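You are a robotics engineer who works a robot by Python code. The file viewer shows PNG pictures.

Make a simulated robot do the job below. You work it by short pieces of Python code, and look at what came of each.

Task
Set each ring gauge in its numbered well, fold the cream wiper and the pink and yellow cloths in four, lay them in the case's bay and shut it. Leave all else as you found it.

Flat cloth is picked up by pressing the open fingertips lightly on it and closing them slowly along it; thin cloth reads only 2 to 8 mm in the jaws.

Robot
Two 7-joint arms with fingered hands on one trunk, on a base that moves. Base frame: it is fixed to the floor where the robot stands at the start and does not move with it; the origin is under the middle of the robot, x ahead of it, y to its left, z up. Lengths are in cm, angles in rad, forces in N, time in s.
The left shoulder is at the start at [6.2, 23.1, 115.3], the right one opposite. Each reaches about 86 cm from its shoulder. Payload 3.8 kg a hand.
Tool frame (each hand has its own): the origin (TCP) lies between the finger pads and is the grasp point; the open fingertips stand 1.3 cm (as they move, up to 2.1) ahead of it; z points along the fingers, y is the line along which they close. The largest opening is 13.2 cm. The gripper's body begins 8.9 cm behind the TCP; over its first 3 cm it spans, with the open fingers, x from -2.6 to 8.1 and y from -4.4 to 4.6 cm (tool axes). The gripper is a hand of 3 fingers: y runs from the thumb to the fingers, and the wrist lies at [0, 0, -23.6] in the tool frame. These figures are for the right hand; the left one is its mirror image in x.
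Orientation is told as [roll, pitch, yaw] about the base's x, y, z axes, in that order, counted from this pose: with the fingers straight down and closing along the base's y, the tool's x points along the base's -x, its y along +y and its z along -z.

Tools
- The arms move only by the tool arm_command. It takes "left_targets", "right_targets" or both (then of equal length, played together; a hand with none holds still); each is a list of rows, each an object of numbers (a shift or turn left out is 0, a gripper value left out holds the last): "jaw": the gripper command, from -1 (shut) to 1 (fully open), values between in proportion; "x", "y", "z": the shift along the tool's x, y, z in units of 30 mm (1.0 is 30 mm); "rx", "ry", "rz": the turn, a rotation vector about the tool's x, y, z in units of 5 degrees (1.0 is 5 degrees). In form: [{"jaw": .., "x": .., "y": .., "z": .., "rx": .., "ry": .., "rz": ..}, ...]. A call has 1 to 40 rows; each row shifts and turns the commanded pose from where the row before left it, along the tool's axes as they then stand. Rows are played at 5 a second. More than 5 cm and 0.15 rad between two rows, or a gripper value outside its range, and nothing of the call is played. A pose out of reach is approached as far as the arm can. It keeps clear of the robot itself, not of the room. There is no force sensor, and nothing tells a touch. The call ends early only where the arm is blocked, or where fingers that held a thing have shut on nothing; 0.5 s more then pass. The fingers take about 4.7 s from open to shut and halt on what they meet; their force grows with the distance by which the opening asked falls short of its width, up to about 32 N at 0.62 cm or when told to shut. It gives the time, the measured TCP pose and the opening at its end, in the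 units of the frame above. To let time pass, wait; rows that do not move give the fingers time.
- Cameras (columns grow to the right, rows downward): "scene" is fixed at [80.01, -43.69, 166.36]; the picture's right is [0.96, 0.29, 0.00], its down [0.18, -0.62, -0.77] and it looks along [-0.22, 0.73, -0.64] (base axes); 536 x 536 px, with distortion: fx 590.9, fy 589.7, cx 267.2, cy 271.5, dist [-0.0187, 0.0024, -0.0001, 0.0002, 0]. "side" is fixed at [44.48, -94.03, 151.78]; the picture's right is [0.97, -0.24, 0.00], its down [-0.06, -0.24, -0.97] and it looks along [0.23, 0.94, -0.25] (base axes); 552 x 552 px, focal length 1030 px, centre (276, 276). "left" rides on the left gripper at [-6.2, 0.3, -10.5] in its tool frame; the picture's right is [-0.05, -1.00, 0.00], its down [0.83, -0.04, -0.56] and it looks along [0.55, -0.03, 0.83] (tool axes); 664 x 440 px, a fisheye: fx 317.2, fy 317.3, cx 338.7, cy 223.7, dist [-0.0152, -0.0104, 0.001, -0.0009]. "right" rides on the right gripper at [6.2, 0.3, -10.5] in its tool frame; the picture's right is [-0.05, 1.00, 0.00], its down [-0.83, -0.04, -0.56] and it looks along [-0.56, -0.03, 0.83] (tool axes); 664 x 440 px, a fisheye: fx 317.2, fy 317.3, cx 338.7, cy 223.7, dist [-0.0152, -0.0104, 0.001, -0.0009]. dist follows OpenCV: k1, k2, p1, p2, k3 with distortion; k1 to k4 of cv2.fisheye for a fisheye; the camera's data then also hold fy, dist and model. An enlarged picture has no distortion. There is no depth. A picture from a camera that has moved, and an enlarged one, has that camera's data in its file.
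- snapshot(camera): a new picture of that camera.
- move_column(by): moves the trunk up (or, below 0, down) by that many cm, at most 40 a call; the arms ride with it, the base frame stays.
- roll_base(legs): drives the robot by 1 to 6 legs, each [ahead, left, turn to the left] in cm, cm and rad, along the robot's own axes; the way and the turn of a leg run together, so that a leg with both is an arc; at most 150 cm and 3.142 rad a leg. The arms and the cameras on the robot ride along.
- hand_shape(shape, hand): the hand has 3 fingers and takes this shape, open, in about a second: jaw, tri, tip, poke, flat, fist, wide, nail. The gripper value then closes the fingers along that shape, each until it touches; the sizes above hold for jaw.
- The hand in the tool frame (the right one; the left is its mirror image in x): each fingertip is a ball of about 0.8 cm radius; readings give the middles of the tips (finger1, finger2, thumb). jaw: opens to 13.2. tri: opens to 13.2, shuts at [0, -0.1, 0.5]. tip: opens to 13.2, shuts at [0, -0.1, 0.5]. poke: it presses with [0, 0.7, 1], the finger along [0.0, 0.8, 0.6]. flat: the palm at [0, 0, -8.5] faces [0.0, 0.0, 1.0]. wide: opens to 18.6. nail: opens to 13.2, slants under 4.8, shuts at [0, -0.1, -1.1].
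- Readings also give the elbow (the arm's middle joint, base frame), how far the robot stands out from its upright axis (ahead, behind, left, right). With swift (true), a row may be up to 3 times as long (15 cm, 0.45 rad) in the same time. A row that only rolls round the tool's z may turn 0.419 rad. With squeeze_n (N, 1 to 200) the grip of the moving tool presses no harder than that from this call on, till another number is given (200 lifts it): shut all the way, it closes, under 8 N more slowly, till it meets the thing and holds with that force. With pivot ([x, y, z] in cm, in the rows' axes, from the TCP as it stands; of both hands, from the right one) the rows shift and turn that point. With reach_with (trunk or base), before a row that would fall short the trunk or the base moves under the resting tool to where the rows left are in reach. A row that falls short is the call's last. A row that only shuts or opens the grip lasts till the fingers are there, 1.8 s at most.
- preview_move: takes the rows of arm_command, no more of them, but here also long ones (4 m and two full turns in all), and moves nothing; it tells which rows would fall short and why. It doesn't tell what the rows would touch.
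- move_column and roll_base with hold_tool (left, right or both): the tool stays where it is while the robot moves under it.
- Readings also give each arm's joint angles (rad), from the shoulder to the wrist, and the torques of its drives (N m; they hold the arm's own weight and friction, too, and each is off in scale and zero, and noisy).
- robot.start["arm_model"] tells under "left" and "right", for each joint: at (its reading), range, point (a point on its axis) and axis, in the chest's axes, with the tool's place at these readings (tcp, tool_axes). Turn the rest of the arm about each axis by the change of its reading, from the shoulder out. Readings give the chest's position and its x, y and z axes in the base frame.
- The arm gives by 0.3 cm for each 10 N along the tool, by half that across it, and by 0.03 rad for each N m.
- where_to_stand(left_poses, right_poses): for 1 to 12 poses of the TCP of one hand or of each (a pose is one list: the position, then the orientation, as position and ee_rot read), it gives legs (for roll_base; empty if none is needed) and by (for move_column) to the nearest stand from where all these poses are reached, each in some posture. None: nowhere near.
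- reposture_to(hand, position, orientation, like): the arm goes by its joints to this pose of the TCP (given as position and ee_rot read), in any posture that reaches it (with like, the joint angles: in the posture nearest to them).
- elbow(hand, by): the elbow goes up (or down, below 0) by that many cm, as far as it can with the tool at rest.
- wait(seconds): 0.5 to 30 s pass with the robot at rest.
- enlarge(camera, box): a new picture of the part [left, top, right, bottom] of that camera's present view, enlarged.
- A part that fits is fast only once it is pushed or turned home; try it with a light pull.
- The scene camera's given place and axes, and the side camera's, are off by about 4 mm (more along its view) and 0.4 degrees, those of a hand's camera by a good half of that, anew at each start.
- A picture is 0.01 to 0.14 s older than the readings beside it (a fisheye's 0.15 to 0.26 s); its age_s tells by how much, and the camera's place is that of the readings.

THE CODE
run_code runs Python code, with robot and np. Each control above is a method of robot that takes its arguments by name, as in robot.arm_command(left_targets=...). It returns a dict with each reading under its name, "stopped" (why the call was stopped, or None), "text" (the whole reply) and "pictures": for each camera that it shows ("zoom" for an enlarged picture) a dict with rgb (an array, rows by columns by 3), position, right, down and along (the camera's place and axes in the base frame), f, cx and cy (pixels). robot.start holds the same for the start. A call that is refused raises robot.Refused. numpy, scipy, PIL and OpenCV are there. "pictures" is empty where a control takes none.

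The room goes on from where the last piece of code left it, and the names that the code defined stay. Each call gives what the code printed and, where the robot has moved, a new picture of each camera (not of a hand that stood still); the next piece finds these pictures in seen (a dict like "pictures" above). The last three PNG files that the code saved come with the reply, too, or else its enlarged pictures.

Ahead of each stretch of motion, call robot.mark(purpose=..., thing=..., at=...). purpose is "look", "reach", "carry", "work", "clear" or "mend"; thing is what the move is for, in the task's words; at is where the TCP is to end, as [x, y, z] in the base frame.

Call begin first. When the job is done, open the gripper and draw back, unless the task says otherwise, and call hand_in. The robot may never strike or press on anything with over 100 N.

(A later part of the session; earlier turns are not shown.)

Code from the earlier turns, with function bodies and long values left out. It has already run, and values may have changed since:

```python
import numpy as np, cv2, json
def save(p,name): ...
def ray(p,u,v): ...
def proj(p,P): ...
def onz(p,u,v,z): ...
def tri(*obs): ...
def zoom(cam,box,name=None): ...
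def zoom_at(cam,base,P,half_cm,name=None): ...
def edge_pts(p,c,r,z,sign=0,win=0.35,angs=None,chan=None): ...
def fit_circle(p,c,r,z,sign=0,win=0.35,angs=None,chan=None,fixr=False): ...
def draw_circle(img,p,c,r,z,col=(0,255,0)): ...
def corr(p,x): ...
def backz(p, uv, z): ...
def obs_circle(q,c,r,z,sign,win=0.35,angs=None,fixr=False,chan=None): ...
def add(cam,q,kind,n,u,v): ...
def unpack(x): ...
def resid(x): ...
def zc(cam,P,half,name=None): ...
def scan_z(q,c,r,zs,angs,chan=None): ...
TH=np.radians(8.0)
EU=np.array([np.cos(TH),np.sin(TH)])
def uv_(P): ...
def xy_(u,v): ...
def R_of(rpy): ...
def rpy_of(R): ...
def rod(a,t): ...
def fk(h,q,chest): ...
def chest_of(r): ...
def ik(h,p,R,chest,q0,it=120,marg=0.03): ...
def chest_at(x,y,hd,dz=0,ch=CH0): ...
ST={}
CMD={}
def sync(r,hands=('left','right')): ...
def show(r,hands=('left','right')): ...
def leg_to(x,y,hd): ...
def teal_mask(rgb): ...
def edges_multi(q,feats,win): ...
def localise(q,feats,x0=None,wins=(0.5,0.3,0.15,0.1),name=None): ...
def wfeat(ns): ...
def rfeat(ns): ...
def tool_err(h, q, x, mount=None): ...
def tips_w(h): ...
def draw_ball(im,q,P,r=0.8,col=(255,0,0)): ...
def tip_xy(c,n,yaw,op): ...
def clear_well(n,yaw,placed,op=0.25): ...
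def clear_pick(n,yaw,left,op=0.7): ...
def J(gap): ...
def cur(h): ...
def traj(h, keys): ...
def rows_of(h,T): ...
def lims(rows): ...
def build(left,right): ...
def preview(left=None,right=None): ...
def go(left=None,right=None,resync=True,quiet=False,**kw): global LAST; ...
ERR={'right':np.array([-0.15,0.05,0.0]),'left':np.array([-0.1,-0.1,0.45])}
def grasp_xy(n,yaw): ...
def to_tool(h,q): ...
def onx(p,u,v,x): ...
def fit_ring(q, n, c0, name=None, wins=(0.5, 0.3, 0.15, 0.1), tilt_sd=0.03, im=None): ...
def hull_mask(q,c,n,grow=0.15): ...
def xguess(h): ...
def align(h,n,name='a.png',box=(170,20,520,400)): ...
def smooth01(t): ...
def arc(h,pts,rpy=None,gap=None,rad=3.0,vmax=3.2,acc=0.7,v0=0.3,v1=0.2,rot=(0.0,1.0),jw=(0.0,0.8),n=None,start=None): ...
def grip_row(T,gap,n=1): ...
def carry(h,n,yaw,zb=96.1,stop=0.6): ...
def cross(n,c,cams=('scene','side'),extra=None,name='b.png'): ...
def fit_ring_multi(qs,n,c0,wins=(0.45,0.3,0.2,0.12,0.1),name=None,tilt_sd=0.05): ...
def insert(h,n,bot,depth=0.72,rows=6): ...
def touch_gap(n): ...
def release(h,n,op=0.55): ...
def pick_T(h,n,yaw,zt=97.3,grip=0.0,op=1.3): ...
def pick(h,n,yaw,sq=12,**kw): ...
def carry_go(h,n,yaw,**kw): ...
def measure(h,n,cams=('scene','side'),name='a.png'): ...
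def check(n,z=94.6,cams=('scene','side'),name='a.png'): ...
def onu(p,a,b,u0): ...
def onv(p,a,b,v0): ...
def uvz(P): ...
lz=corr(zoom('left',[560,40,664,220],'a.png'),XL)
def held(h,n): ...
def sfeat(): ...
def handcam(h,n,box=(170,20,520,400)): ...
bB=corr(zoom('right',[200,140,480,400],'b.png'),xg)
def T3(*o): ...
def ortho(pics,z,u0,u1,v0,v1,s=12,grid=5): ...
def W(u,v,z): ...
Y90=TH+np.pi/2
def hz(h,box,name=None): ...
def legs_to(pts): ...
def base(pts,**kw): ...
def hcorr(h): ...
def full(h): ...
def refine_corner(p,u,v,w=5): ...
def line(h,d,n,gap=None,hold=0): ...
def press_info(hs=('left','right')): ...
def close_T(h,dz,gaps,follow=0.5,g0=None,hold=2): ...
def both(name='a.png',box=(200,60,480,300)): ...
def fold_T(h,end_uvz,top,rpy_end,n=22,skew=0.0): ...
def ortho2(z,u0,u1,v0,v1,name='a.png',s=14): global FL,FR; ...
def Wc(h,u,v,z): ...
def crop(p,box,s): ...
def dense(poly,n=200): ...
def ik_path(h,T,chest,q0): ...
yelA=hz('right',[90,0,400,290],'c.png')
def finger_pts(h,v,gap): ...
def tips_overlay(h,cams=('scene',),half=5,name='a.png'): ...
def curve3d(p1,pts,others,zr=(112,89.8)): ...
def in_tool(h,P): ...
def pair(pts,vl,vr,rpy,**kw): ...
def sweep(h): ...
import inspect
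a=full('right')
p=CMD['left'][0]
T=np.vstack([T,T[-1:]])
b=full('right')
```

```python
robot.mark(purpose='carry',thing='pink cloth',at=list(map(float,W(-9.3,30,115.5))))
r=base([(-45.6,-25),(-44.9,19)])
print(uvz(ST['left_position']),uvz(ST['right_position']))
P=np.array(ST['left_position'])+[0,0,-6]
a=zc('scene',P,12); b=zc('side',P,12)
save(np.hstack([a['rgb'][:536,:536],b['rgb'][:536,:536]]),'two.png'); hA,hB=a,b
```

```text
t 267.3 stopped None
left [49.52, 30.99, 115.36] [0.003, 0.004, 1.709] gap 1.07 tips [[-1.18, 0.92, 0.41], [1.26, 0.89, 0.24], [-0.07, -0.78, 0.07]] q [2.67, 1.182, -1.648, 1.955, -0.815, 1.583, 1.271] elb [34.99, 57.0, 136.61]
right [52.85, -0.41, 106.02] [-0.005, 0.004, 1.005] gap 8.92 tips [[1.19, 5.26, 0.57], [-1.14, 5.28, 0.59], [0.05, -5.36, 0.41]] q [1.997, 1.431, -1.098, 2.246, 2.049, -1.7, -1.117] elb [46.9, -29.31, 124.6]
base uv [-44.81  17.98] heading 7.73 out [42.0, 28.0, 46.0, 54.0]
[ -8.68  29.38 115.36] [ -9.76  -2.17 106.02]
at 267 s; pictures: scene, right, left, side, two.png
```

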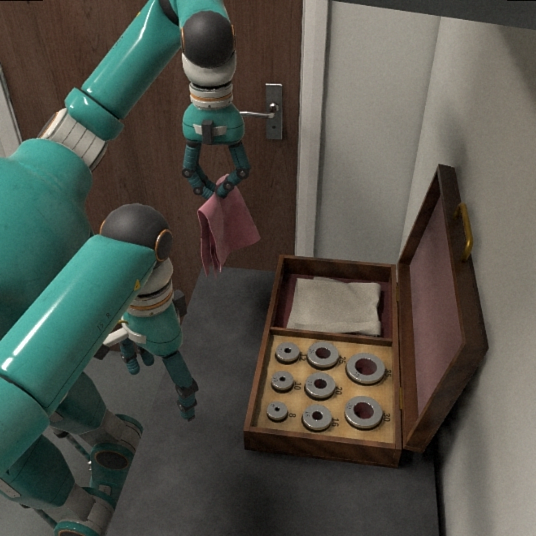

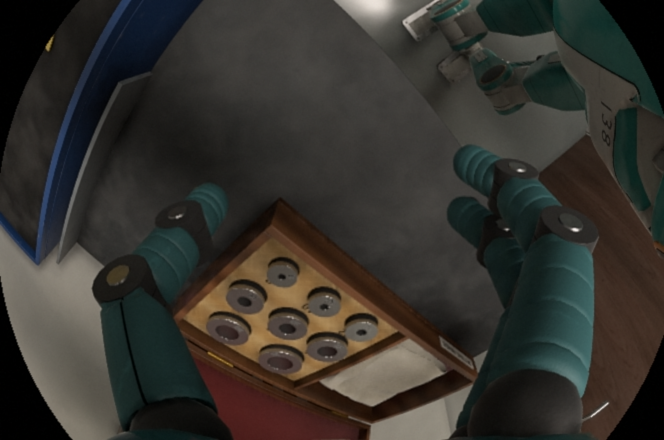

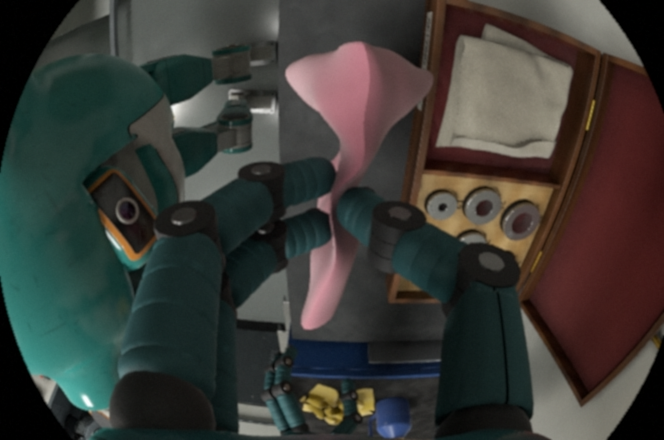

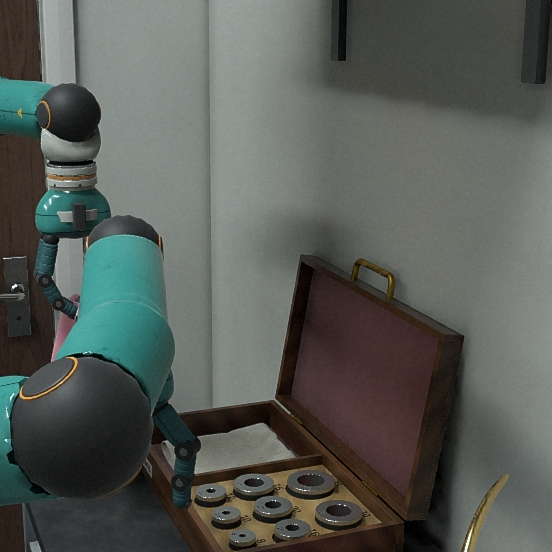

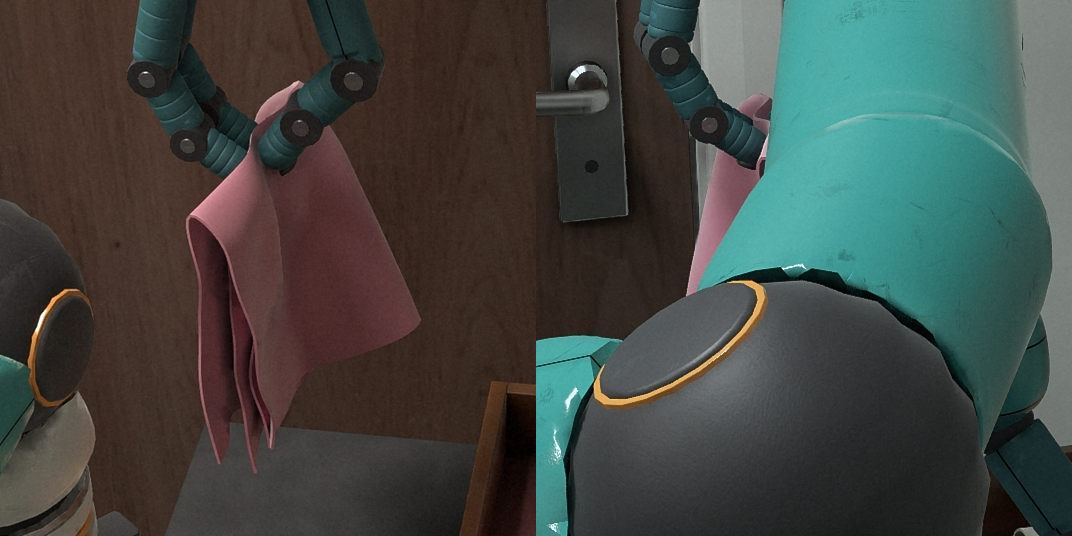

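```python
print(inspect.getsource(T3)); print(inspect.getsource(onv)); print(hA['rgb'].shape)
L=full('left')
print(T3([(hA,(419,322)),(L,(432,80))]) if False else '')
for px in [(419,322),(220,462),(255,470),(272,445),(190,215),(298,83)]:
    print(px,[np.round(uvz(onv(hA,px,v)),1) for v in (23,26,36,38)] )
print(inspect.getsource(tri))
```

```text
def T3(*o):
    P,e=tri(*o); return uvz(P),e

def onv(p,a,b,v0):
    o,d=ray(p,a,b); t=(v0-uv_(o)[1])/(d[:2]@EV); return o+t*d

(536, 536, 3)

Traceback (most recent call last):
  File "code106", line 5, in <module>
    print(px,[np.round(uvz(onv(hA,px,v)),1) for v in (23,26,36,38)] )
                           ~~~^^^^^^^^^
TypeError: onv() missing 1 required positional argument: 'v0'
at 270 s; pictures: none, as the robot has not moved
```

```python
for px in [(419,322),(220,462),(255,470),(272,445),(190,215),(298,83)]:
    print(px,[np.round(uvz(onv(hA,*px,v)),1) for v in (23,26,36,38)] )
print(T3((hA,419,322),(L,432,80)))
print(T3((hA,298,83),(L,355,42)))
print(T3((hA,195,213),(L,312,330)))
```

```text
(419, 322) [array([ -0.9,  23. , 111.9]), array([ -1.4,  26. , 109.7]), array([ -3.1,  36. , 102. ]), array([ -3.4,  38. , 100.5])]
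(220, 462) [array([-10. ,  23. , 103.2]), array([-10.8,  26. , 100.6]), array([-13.8,  36. ,  91.8]), array([-14.3,  38. ,  90. ])]
(255, 470) [array([ -8.4,  23. , 103. ]), array([ -9.2,  26. , 100.3]), array([-11.9,  36. ,  91.4]), array([-12.4,  38. ,  89.7])]
(272, 445) [array([ -7.5,  23. , 104.5]), array([ -8.3,  26. , 101.9]), array([-10.9,  36. ,  93.3]), array([-11.4,  38. ,  91.5])]
(190, 215) [array([-10.2,  23. , 116.4]), array([-11.1,  26. , 114.3]), array([-14.1,  36. , 107.3]), array([-14.7,  38. , 105.9])]
(298, 83) [array([ -5.5,  23. , 122.9]), array([ -6.2,  26. , 121.1]), array([ -8.4,  36. , 115. ]), array([ -8.9,  38. , 113.8])]
(array([ -2.45,  32.75, 104.55]), [0.08, 0.08])
(array([ -8.3 ,  35.08, 115.55]), [0.06, 0.06])
(array([ -9.69,  22.38, 116.92]), [0.15, 0.15])
at 270 s; pictures: none, as the robot has not moved
```

```python
v=31.7
end=Wc('left',16.2,v,94.7)
robot.mark(purpose='carry',thing='pink cloth',at=list(map(float,end)))
T=arc('left',[Wc('left',-7,v,103.8),Wc('left',5,v,103.0),Wc('left',11,v,99.6),Wc('left',14.8,v,96.0),end],Y90,rad=[4,5,4,2],vmax=1.7)
print(len(T))
T=np.vstack([T,T[-1:]])
r=go(left=T)
a=zc('scene',W(11,30,94),14); b=zc('side',W(11,30,94),14)
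save(np.hstack([a['rgb'][:536,:536],b['rgb'][:536,:536]]),'two.png')
```

```text
24
t 274.8 stopped None
left [73.66, 36.89, 94.38] [-0.003, -0.003, 1.71] gap 1.07 tips [[-1.18, 0.92, 0.41], [1.26, 0.89, 0.24], [-0.07, -0.78, 0.07]] q [2.121, 0.812, -1.785, 1.19, -1.147, 1.354, 0.738] elb [47.78, 51.09, 123.19]
at 275 s; pictures: scene, left, side, two.png
```

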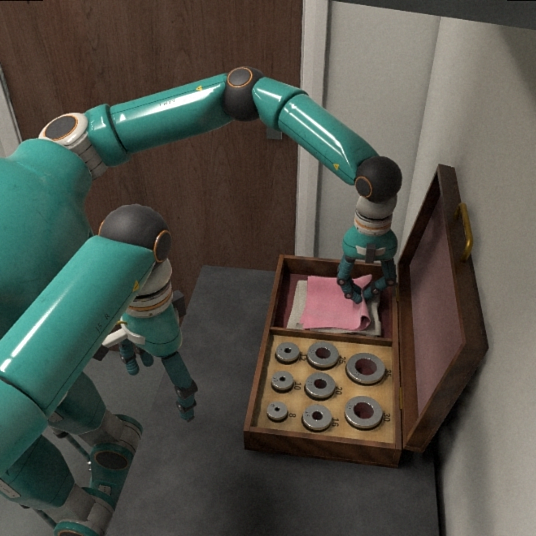

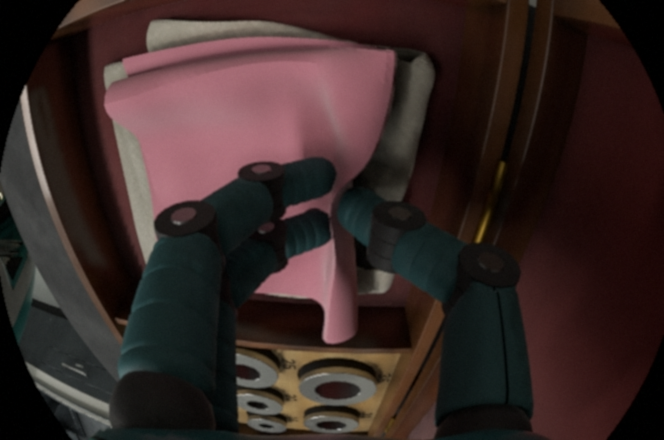

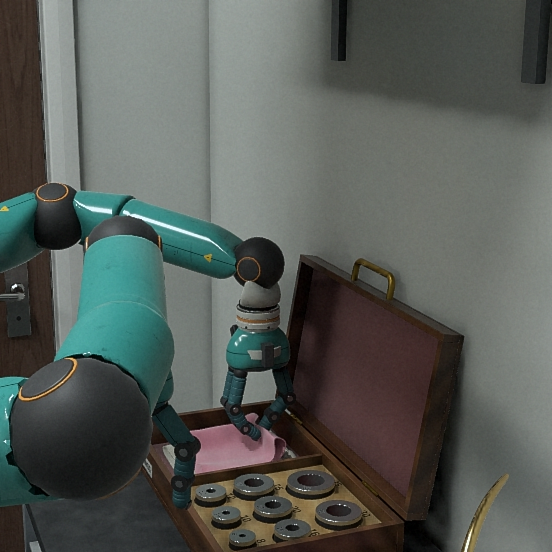

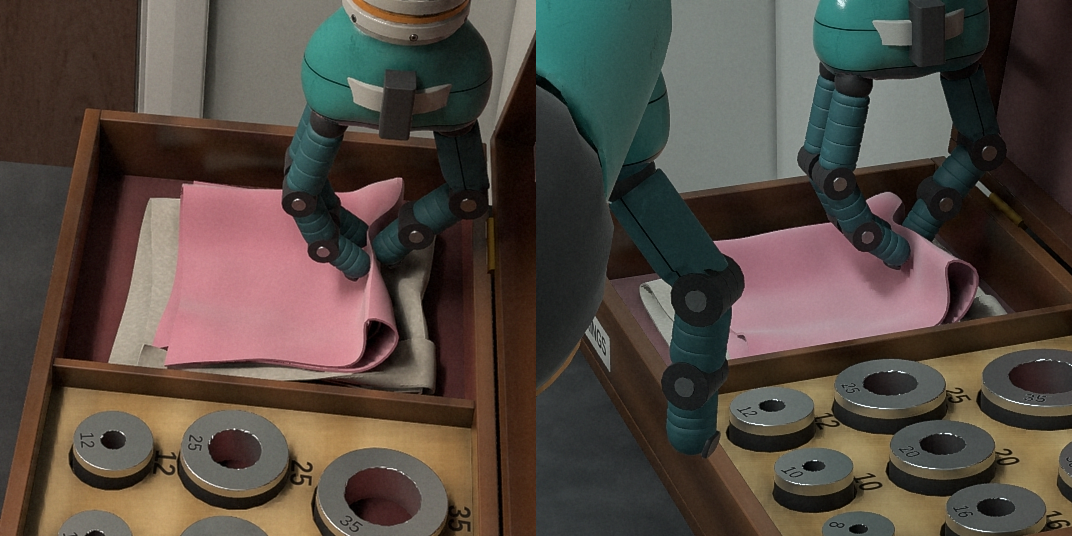

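```python
for n in ['bB','yelA','lz']:
    p=globals()[n]; print(n,p['rgb'].shape,uvz(p['position']),p['f'])
def pad(im,h,w): return np.pad(im,((0,max(0,h-im.shape[0])),(0,max(0,w-im.shape[1])),(0,0)))[:h,:w]
save(np.hstack([pad(globals()[n]['rgb'],664,664) for n in ['bB','yelA']]),'two.png'); save(lz,'lz.png')
```

```text
bB (664, 664, 3) [ -9.56 -13.58 121.25] 612.4
yelA (664, 664, 3) [-15.34 -35.58 116.19] 398.3
lz (664, 664, 3) [ -6.44  31.93 137.04] 311.7
at 275 s; pictures: two.png, lz.png
```

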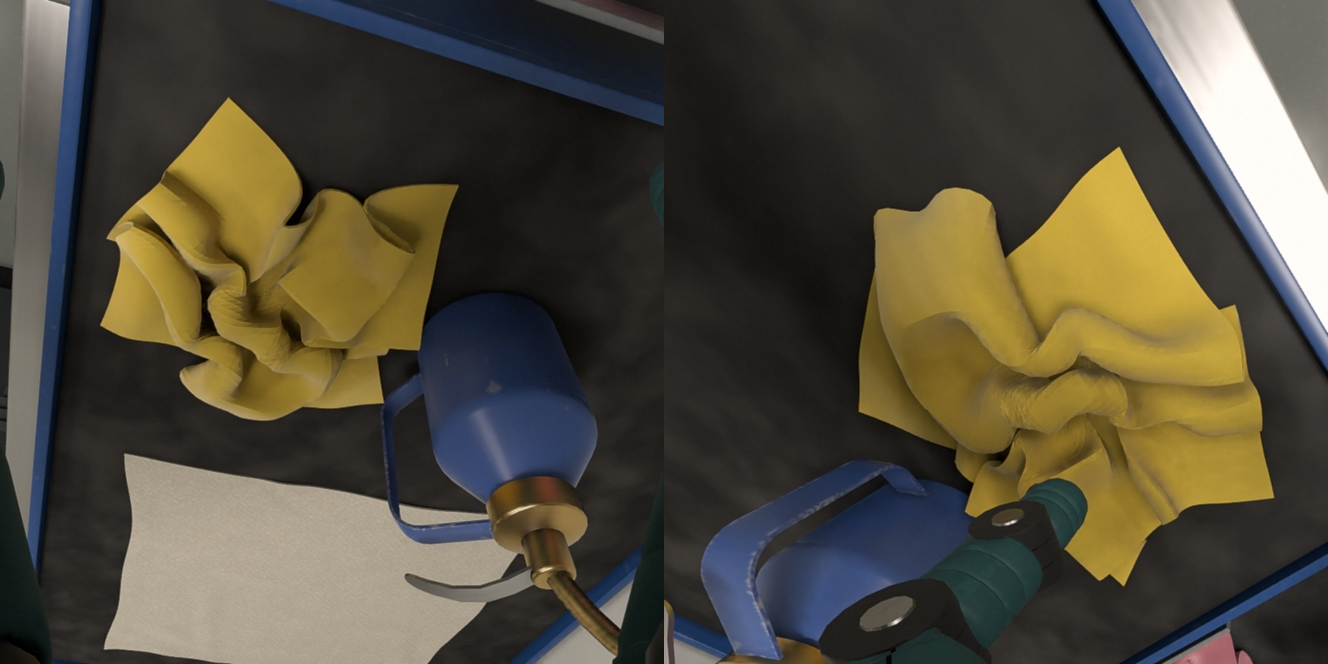

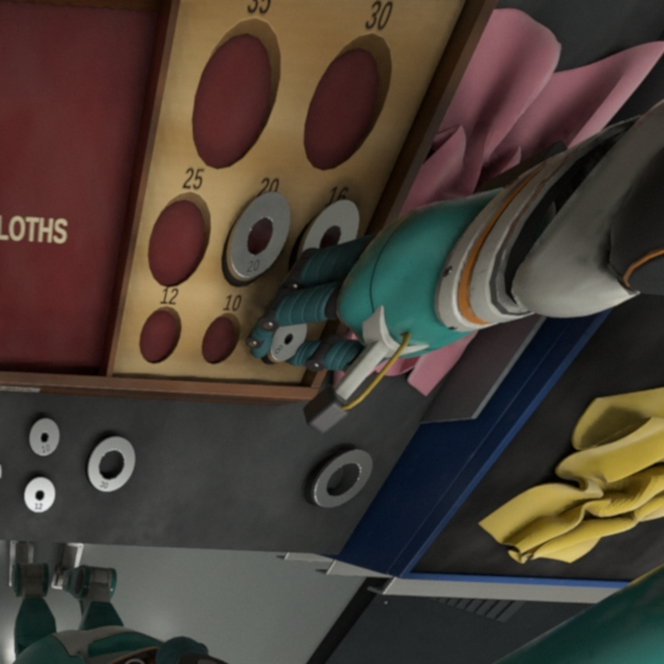

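```python
endp=Wc('left',-10,31,112)
robot.mark(purpose='clear',thing='pink cloth',at=list(map(float,endp)))
T1=line('left',EU3*0.8+[0,0,0.8] if 'EU3' in globals() else np.r_[EU*0.8,0.8],5,gap=2.6)
T2=arc('left',[T1[-1,:3]+[0,0,8.0],Wc('left',4,31,109),endp],TH,gap=5.0,rad=[4,6],start=T1[-1],rot=(0.3,1.0),jw=(0.3,1.0),v0=0.6,n=25)
T=np.vstack([T1,T2])
r=go(left=T)
a=zc('scene',W(11,30,93),13); b=zc('side',W(11,30,93),13)
save(np.hstack([a['rgb'][:536,:536],b['rgb'][:536,:536]]),'two.png')
```

```text
t 281.1 stopped None
left [47.86, 32.65, 111.59] [0.0, 0.002, 0.14] gap 4.81 tips [[-1.13, 3.16, 0.55], [1.22, 3.2, 0.61], [0.0, -3.44, 0.41]] q [2.412, 1.257, -1.398, 2.11, -0.929, 1.621, -0.173] elb [36.52, 60.1, 131.98]
at 281 s; pictures: scene, left, side, two.png
```

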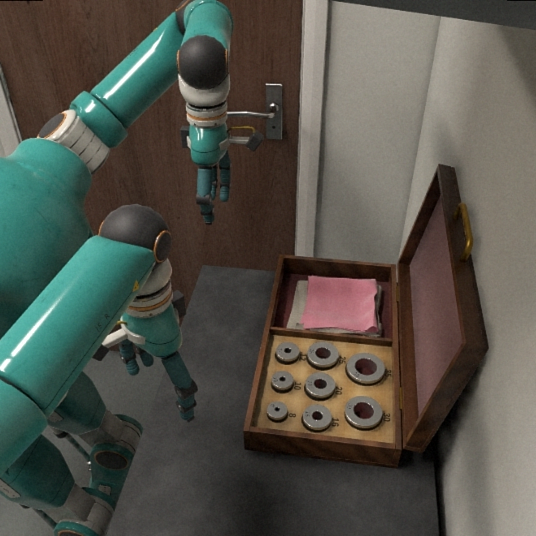

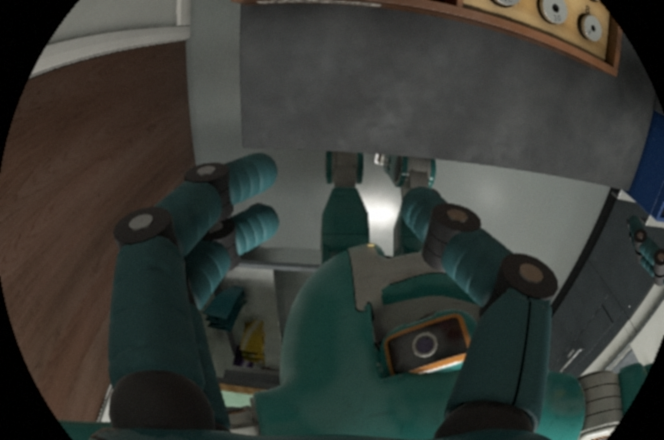

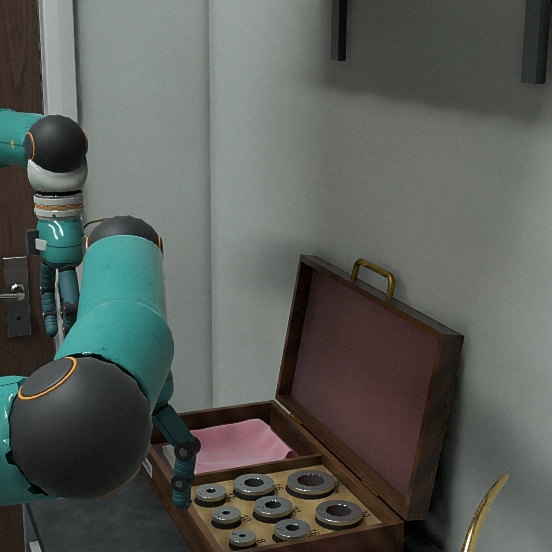

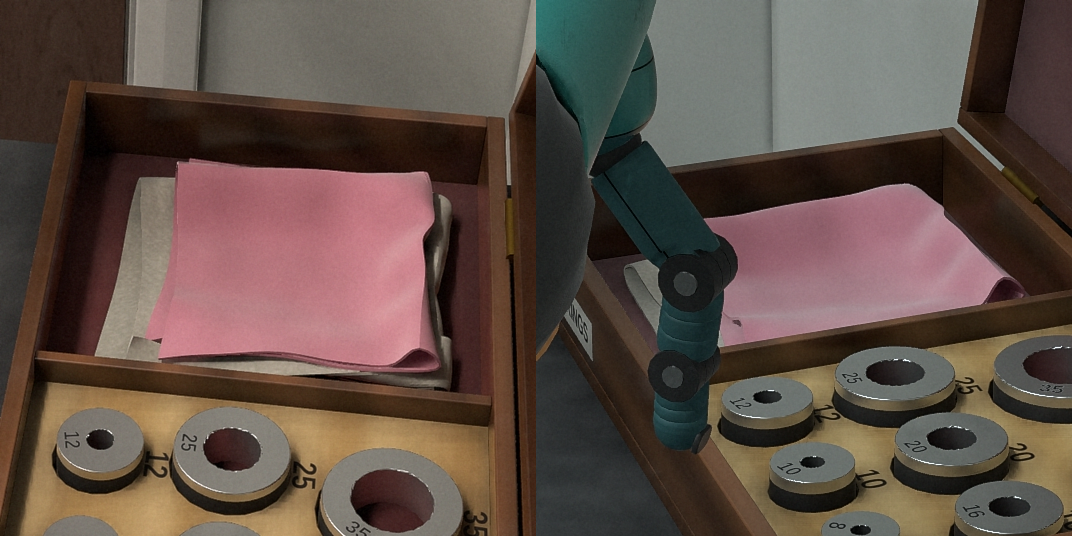

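```python
robot.mark(purpose='reach',thing='yellow cloth',at=list(map(float,W(-10.8,-50,112))))
r=base([(-45.6,-25),(-45.6,-63)])
print(uvz(ST['left_position']),uvz(ST['right_position']))
yL0=full('left'); yR0=full('right')
```

```text
t 289.1 stopped None
left [57.84, -48.87, 111.61] [0.0, 0.002, 0.136] gap 4.81 tips [[-1.13, 3.16, 0.55], [1.22, 3.2, 0.61], [0.0, -3.44, 0.41]] q [2.412, 1.258, -1.398, 2.11, -0.929, 1.621, -0.175] elb [46.6, -21.39, 132.01]
right [62.64, -82.15, 106.02] [-0.004, 0.002, 1.0] gap 8.92 tips [[1.19, 5.26, 0.57], [-1.14, 5.28, 0.59], [0.05, -5.36, 0.41]] q [1.993, 1.431, -1.1, 2.246, 2.047, -1.698, -1.119] elb [56.61, -110.9, 124.61]
base uv [-46.15 -63.77] heading 7.45 out [43.0, 28.0, 49.0, 54.0]
[-11.56 -50.86 111.61] [-11.44 -84.48 106.02]
at 289 s; pictures: scene, right, left, side
```

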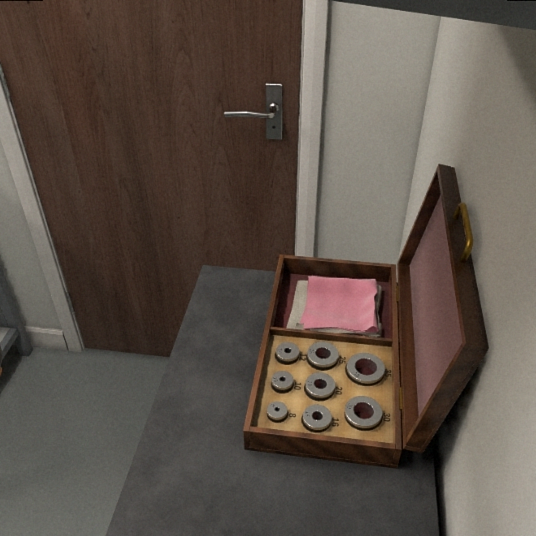

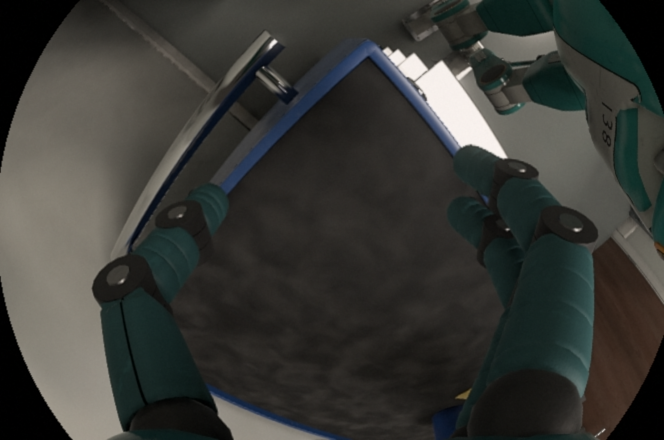

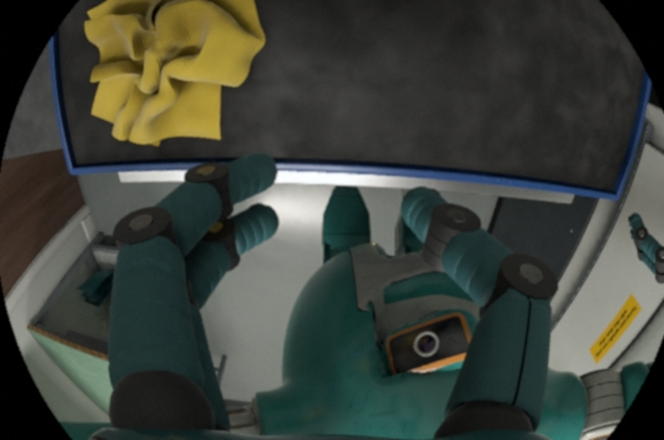

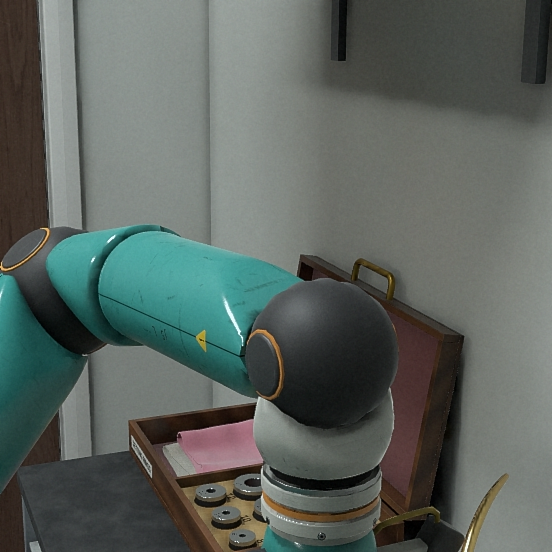

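```python
yC=hz('left',(70,0,280,160)); print(yC['rgb'].shape)
save(yC,'yC.png')
o=[ortho([p],96.3,-18,8,-50,-22,22) for p in (yC,bB,yelA)]
o=[x['rgb'] if isinstance(x,dict) else np.array(x) for x in o]
save(np.hstack(o),'o.png')
```

```text
(664, 664, 3)
at 289 s; pictures: yC.png, o.png
```

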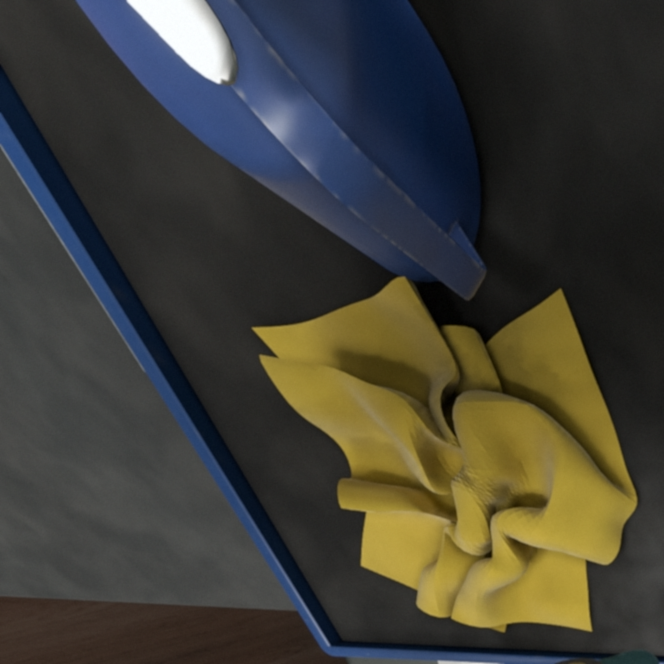

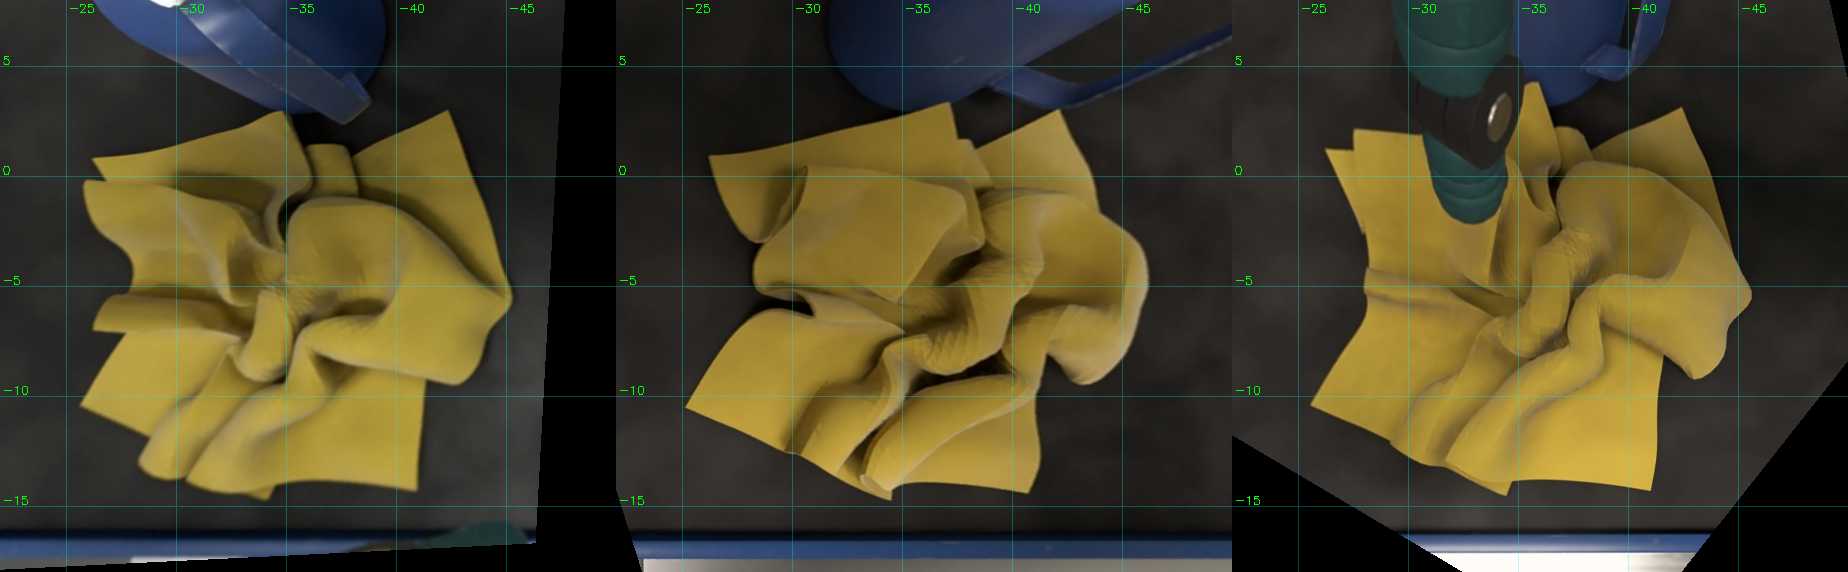

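```python
D=uvz(onz(yC,591,631,96.25)); e1=uvz(onz(yC,530,622,96.3))-D; e2=uvz(onz(yC,586,565,96.25))-D
e1/=np.linalg.norm(e1); e2/=np.linalg.norm(e2); dg=(e1+e2)[:2]; dg/=np.linalg.norm(dg); print(D,e1,e2,dg)
yawD=TH+np.arctan2(dg[1],dg[0])-np.pi/2
c=D[:2]+3.55*dg
tgt=Wc('left',c[0],c[1],100.6)
robot.mark(purpose='reach',thing='yellow cloth',at=list(map(float,Wc('left',c[0],c[1],97.4))))
print(R_of([np.radians(2),0,yawD]))
T=arc('left',[Wc('left',c[0],c[1]-0.5,106),tgt],[np.radians(2),0,yawD],gap=3.5,rad=[5],rot=(0,0.85),vmax=2.5)
T=np.vstack([T,T[-1:],T[-1:]])
r=go(left=T)
yD=hz('left',(200,40,480,320),'yD.png')
```

```text
[-14.3  -40.86  96.25] [0.11 0.99 0.01] [ 1.  -0.1  0. ] [0.78 0.63]
[[-0.73  0.68  0.02]
 [ 0.68  0.73  0.03]
 [-0.    0.03 -1.  ]]
t 292.0 stopped None
left [55.96, -36.57, 100.15] [0.035, -0.002, -0.747] gap 3.4 tips [[-1.12, 2.5, 0.45], [1.18, 2.61, 0.47], [0.07, -2.64, 0.36]] q [2.054, 1.665, -1.412, 2.389, -1.236, 1.508, -1.288] elb [37.61, -13.09, 124.79]
at 292 s; pictures: scene, left, side, yD.png
```

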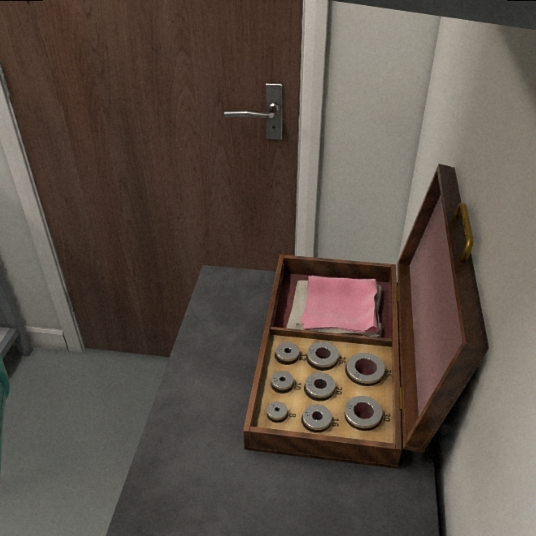

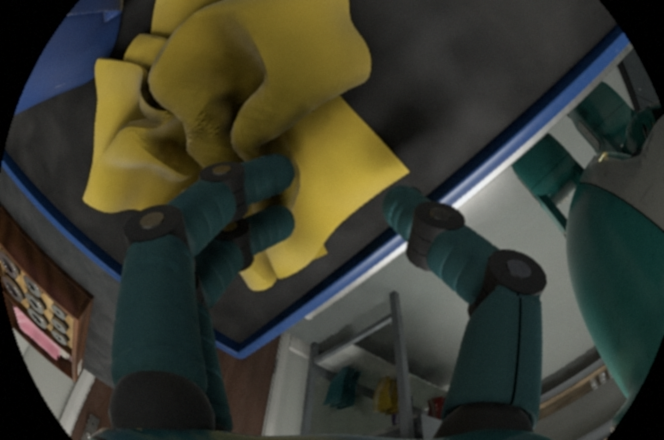

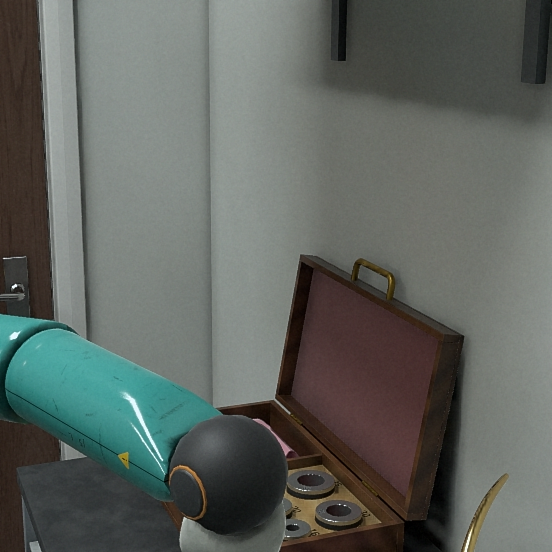

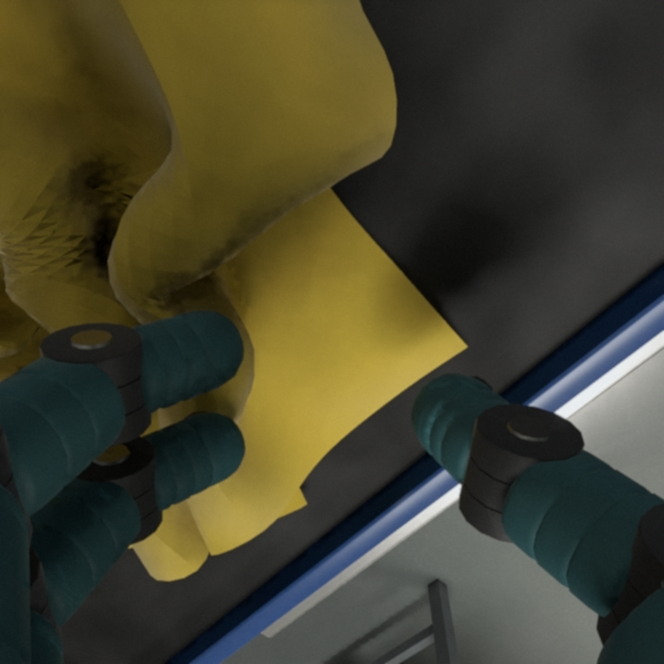

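```python
tw=tips_w('left')+ERR['left']
im=yD['rgb'].copy()
for P in tw:
    Q=np.r_[P[:2],96.25]; a=np.linspace(0,2*np.pi,30)
    C=Q+0.8*np.c_[np.cos(a),np.sin(a),0*a]
    cv2.polylines(im,[proj(yD,C).astype(np.int32)],True,(255,0,0),1)
    cv2.circle(im,tuple(proj(yD,Q[None])[0].astype(int)),3,(255,0,0),-1)
    cv2.circle(im,tuple(proj(yD,P[None])[0].astype(int)),3,(0,255,0),-1)
    print(uvz(P))
print('D',uvz(onz(yD,468,347,96.25)),T3((yD,468,347),(yC,591,631)))
o=ortho([yD],96.25,-17,-4,-45,-30,44,grid=1)
save(np.hstack([im,pad(o,664,664)]),'two.png')
```

```text
[ -8.94 -37.98 100.21]
[-10.31 -36.13 100.19]
[-13.68 -40.31 100.12]
D [-14.66 -40.92  96.25] (array([-14.07, -41.16,  97.26]), [0.13, 0.13])
at 292 s; pictures: two.png
```

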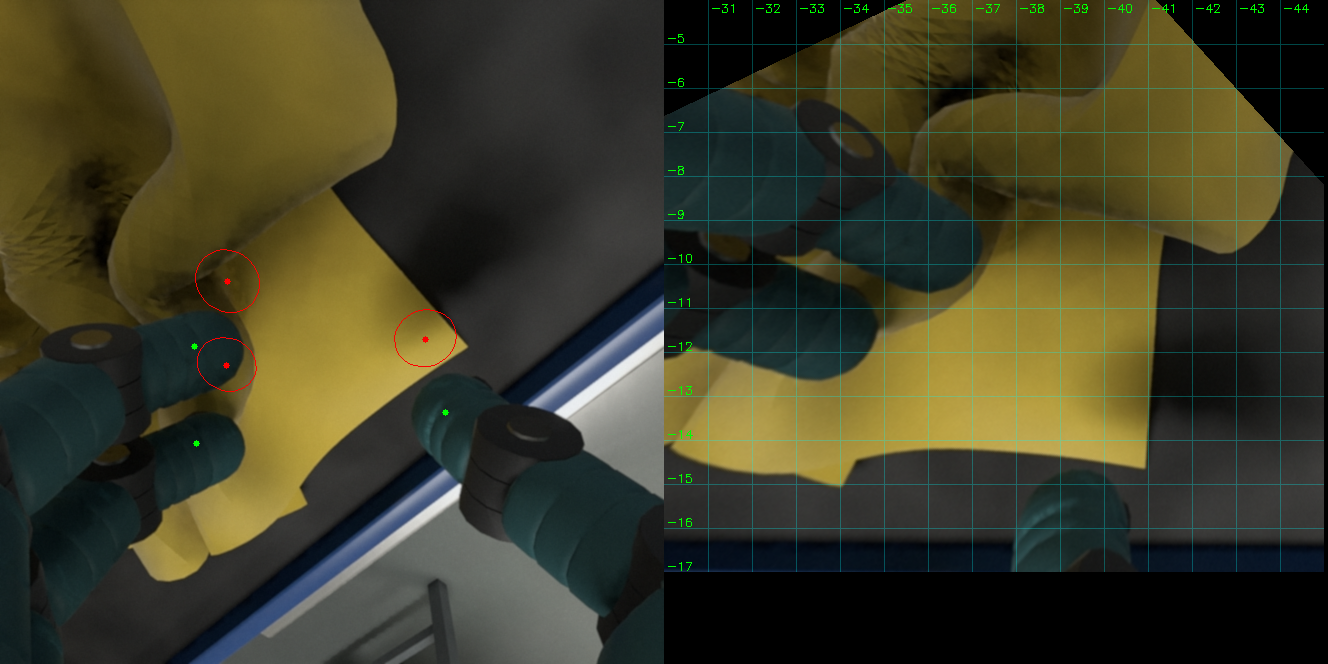

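```python
c=np.array([-14.66,-40.92])+3.35*dg
tgt=Wc('left',c[0],c[1],97.05+0.42); print(tgt)
T=traj('left',[(4,np.r_[tgt[:2],98.3],None,3.1),(4,tgt,[np.radians(2.5),0,yawD],3.1)])
T=np.vstack([T,T[-1:],T[-1:]])
r=go(left=T,resync=False)
press_info(('left',))
yE=hz('left',(220,90,460,300),'yE.png')
```

```text
[ 55.52 -36.74  97.05]
t 294.1 stopped None
left [55.52, -36.72, 97.23] [0.042, -0.002, -0.747] gap 3.22 tips [[-1.25, 2.45, 0.45], [1.21, 2.45, 0.53], [-0.01, -2.47, 0.36]] q [1.986, 1.656, -1.436, 2.436, -1.323, 1.447, -1.25] elb [38.0, -12.9, 123.99]
left measured-commanded [0.   0.02 0.18] tips z [np.float64(97.31), np.float64(97.22), np.float64(97.19)] torques [4.75, 2.11, 4.49, -3.03, -0.26, -0.11, -0.01]
at 294 s; pictures: scene, left, side, yE.png
```

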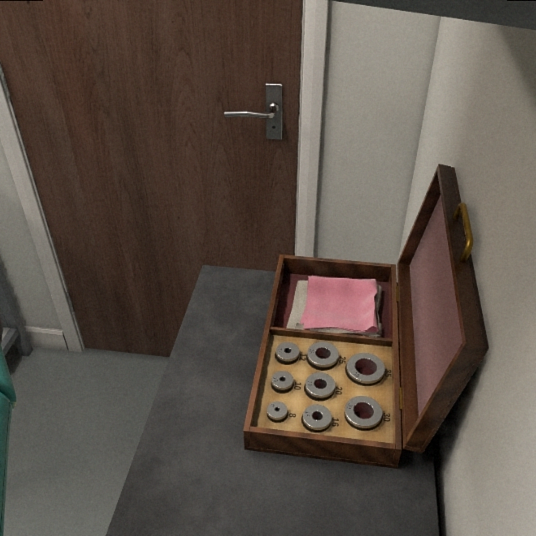

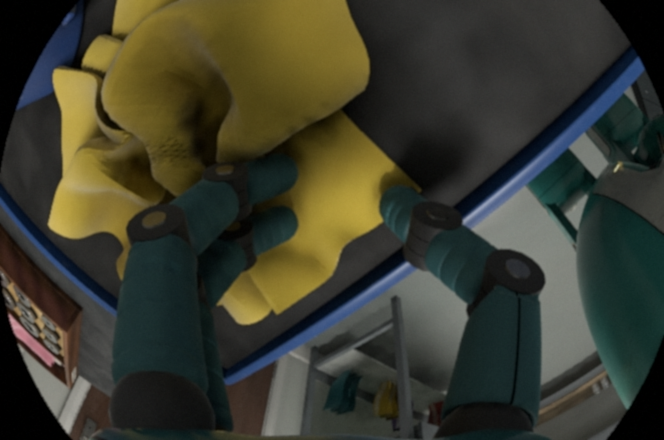

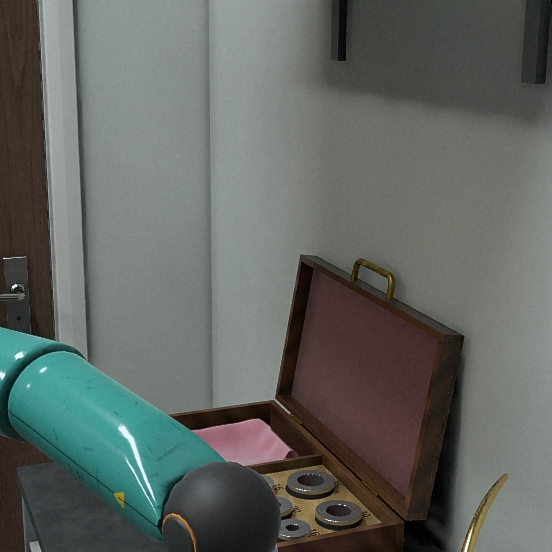

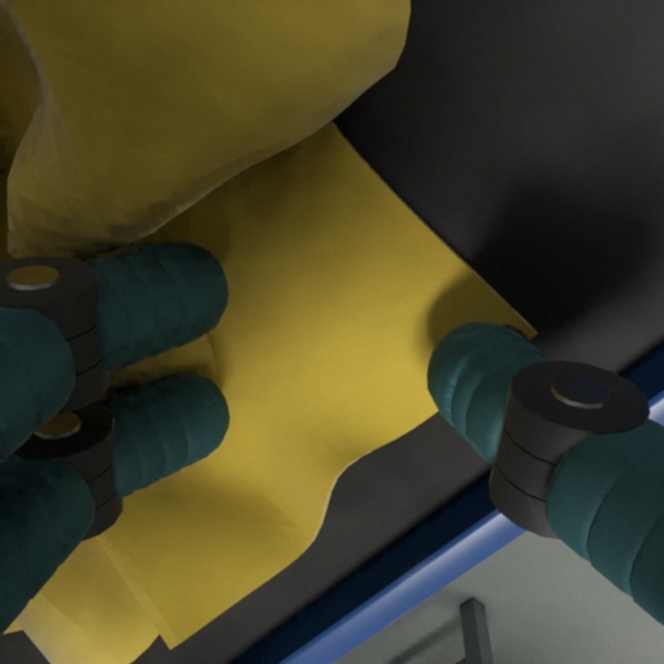

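```python
robot.mark(purpose='reach',thing='yellow cloth',at=list(map(float,CMD['left'][0])))
T=close_T('left',0.0,[2.7,2.3,1.9,1.5,1.1,0.7,0.35,0.0],follow=0)
T[:,3]=np.radians(3.5)
T[4:,2]-=0.04; T[6:,2]-=0.04
r=go(left=T,resync=False,squeeze_n=25)
press_info(('left',))
yE=hz('left',(220,90,460,300),'yE.png')
```

```text
t 297.8 stopped None
left [55.51, -36.72, 96.99] [0.058, 0.002, -0.747] gap 0.0 tips [[-1.13, 0.34, 0.25], [1.13, 0.0, 0.08], [-0.01, 0.15, -0.11]] q [1.984, 1.649, -1.438, 2.449, -1.344, 1.45, -1.229] elb [38.19, -13.01, 124.01]
left measured-commanded [-0.01  0.02  0.02] tips z [np.float64(97.18), np.float64(97.33), np.float64(97.53)] torques [5.72, 2.47, 5.26, -2.75, -0.01, -0.07, 0.03]
at 298 s; pictures: scene, left, side, yE.png
```

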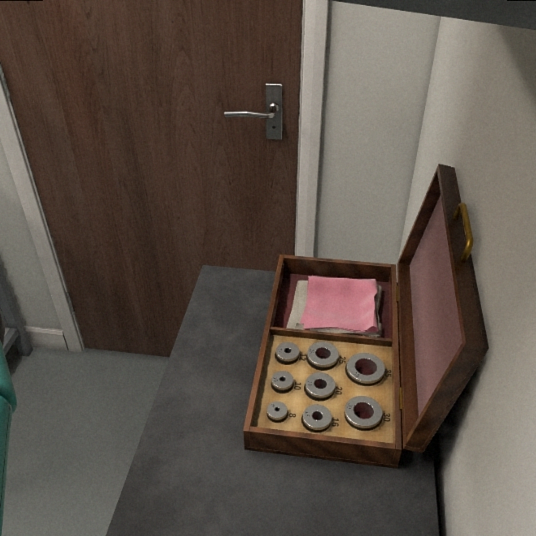

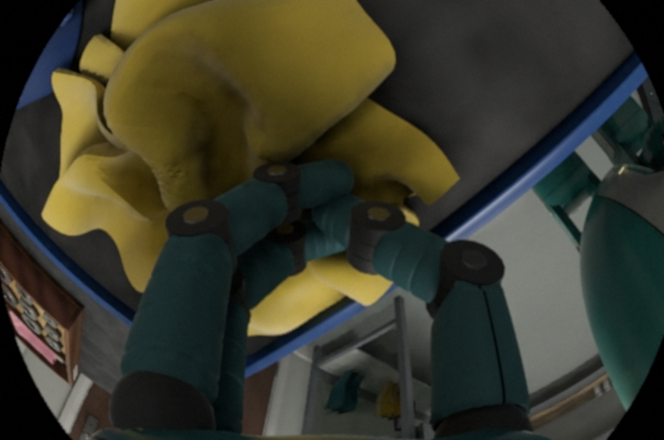

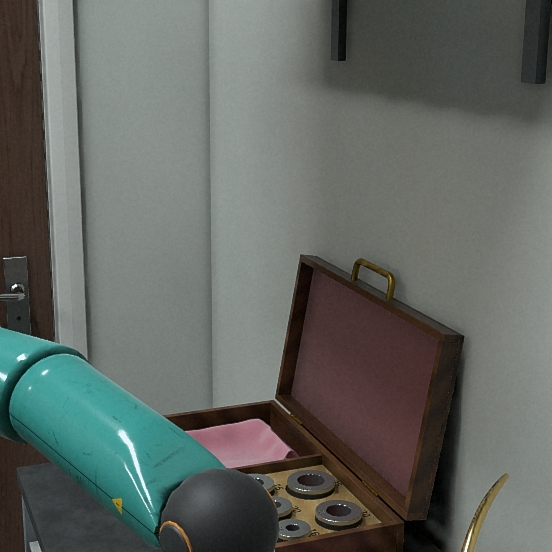

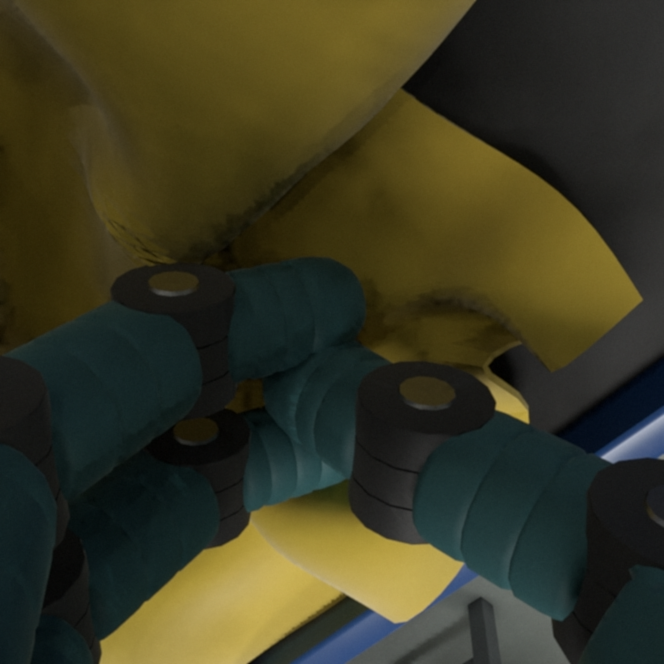

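```python
robot.mark(purpose='mend',thing='yellow cloth',at=list(map(float,CMD['left'][0]+[0,0,4.5])))
T=traj('left',[(3,CMD['left'][0]+[0,0,1.8],None,0.3),(6,CMD['left'][0]+[0,0,4.5],[0,0,yawD],3.5)])
T=np.vstack([T,T[-1:],T[-1:]])
r=go(left=T)
yF=hz('left',(220,40,500,320),'yF.png')
```

```text
t 300.2 stopped None
left [55.54, -36.76, 101.5] [0.002, 0.005, -0.745] gap 3.55 tips [[-1.16, 2.53, 0.46], [1.25, 2.55, 0.58], [0.02, -2.73, 0.43]] q [2.049, 1.669, -1.363, 2.361, -1.169, 1.545, -1.306] elb [37.49, -13.1, 124.9]
at 300 s; pictures: scene, left, side, yF.png
```

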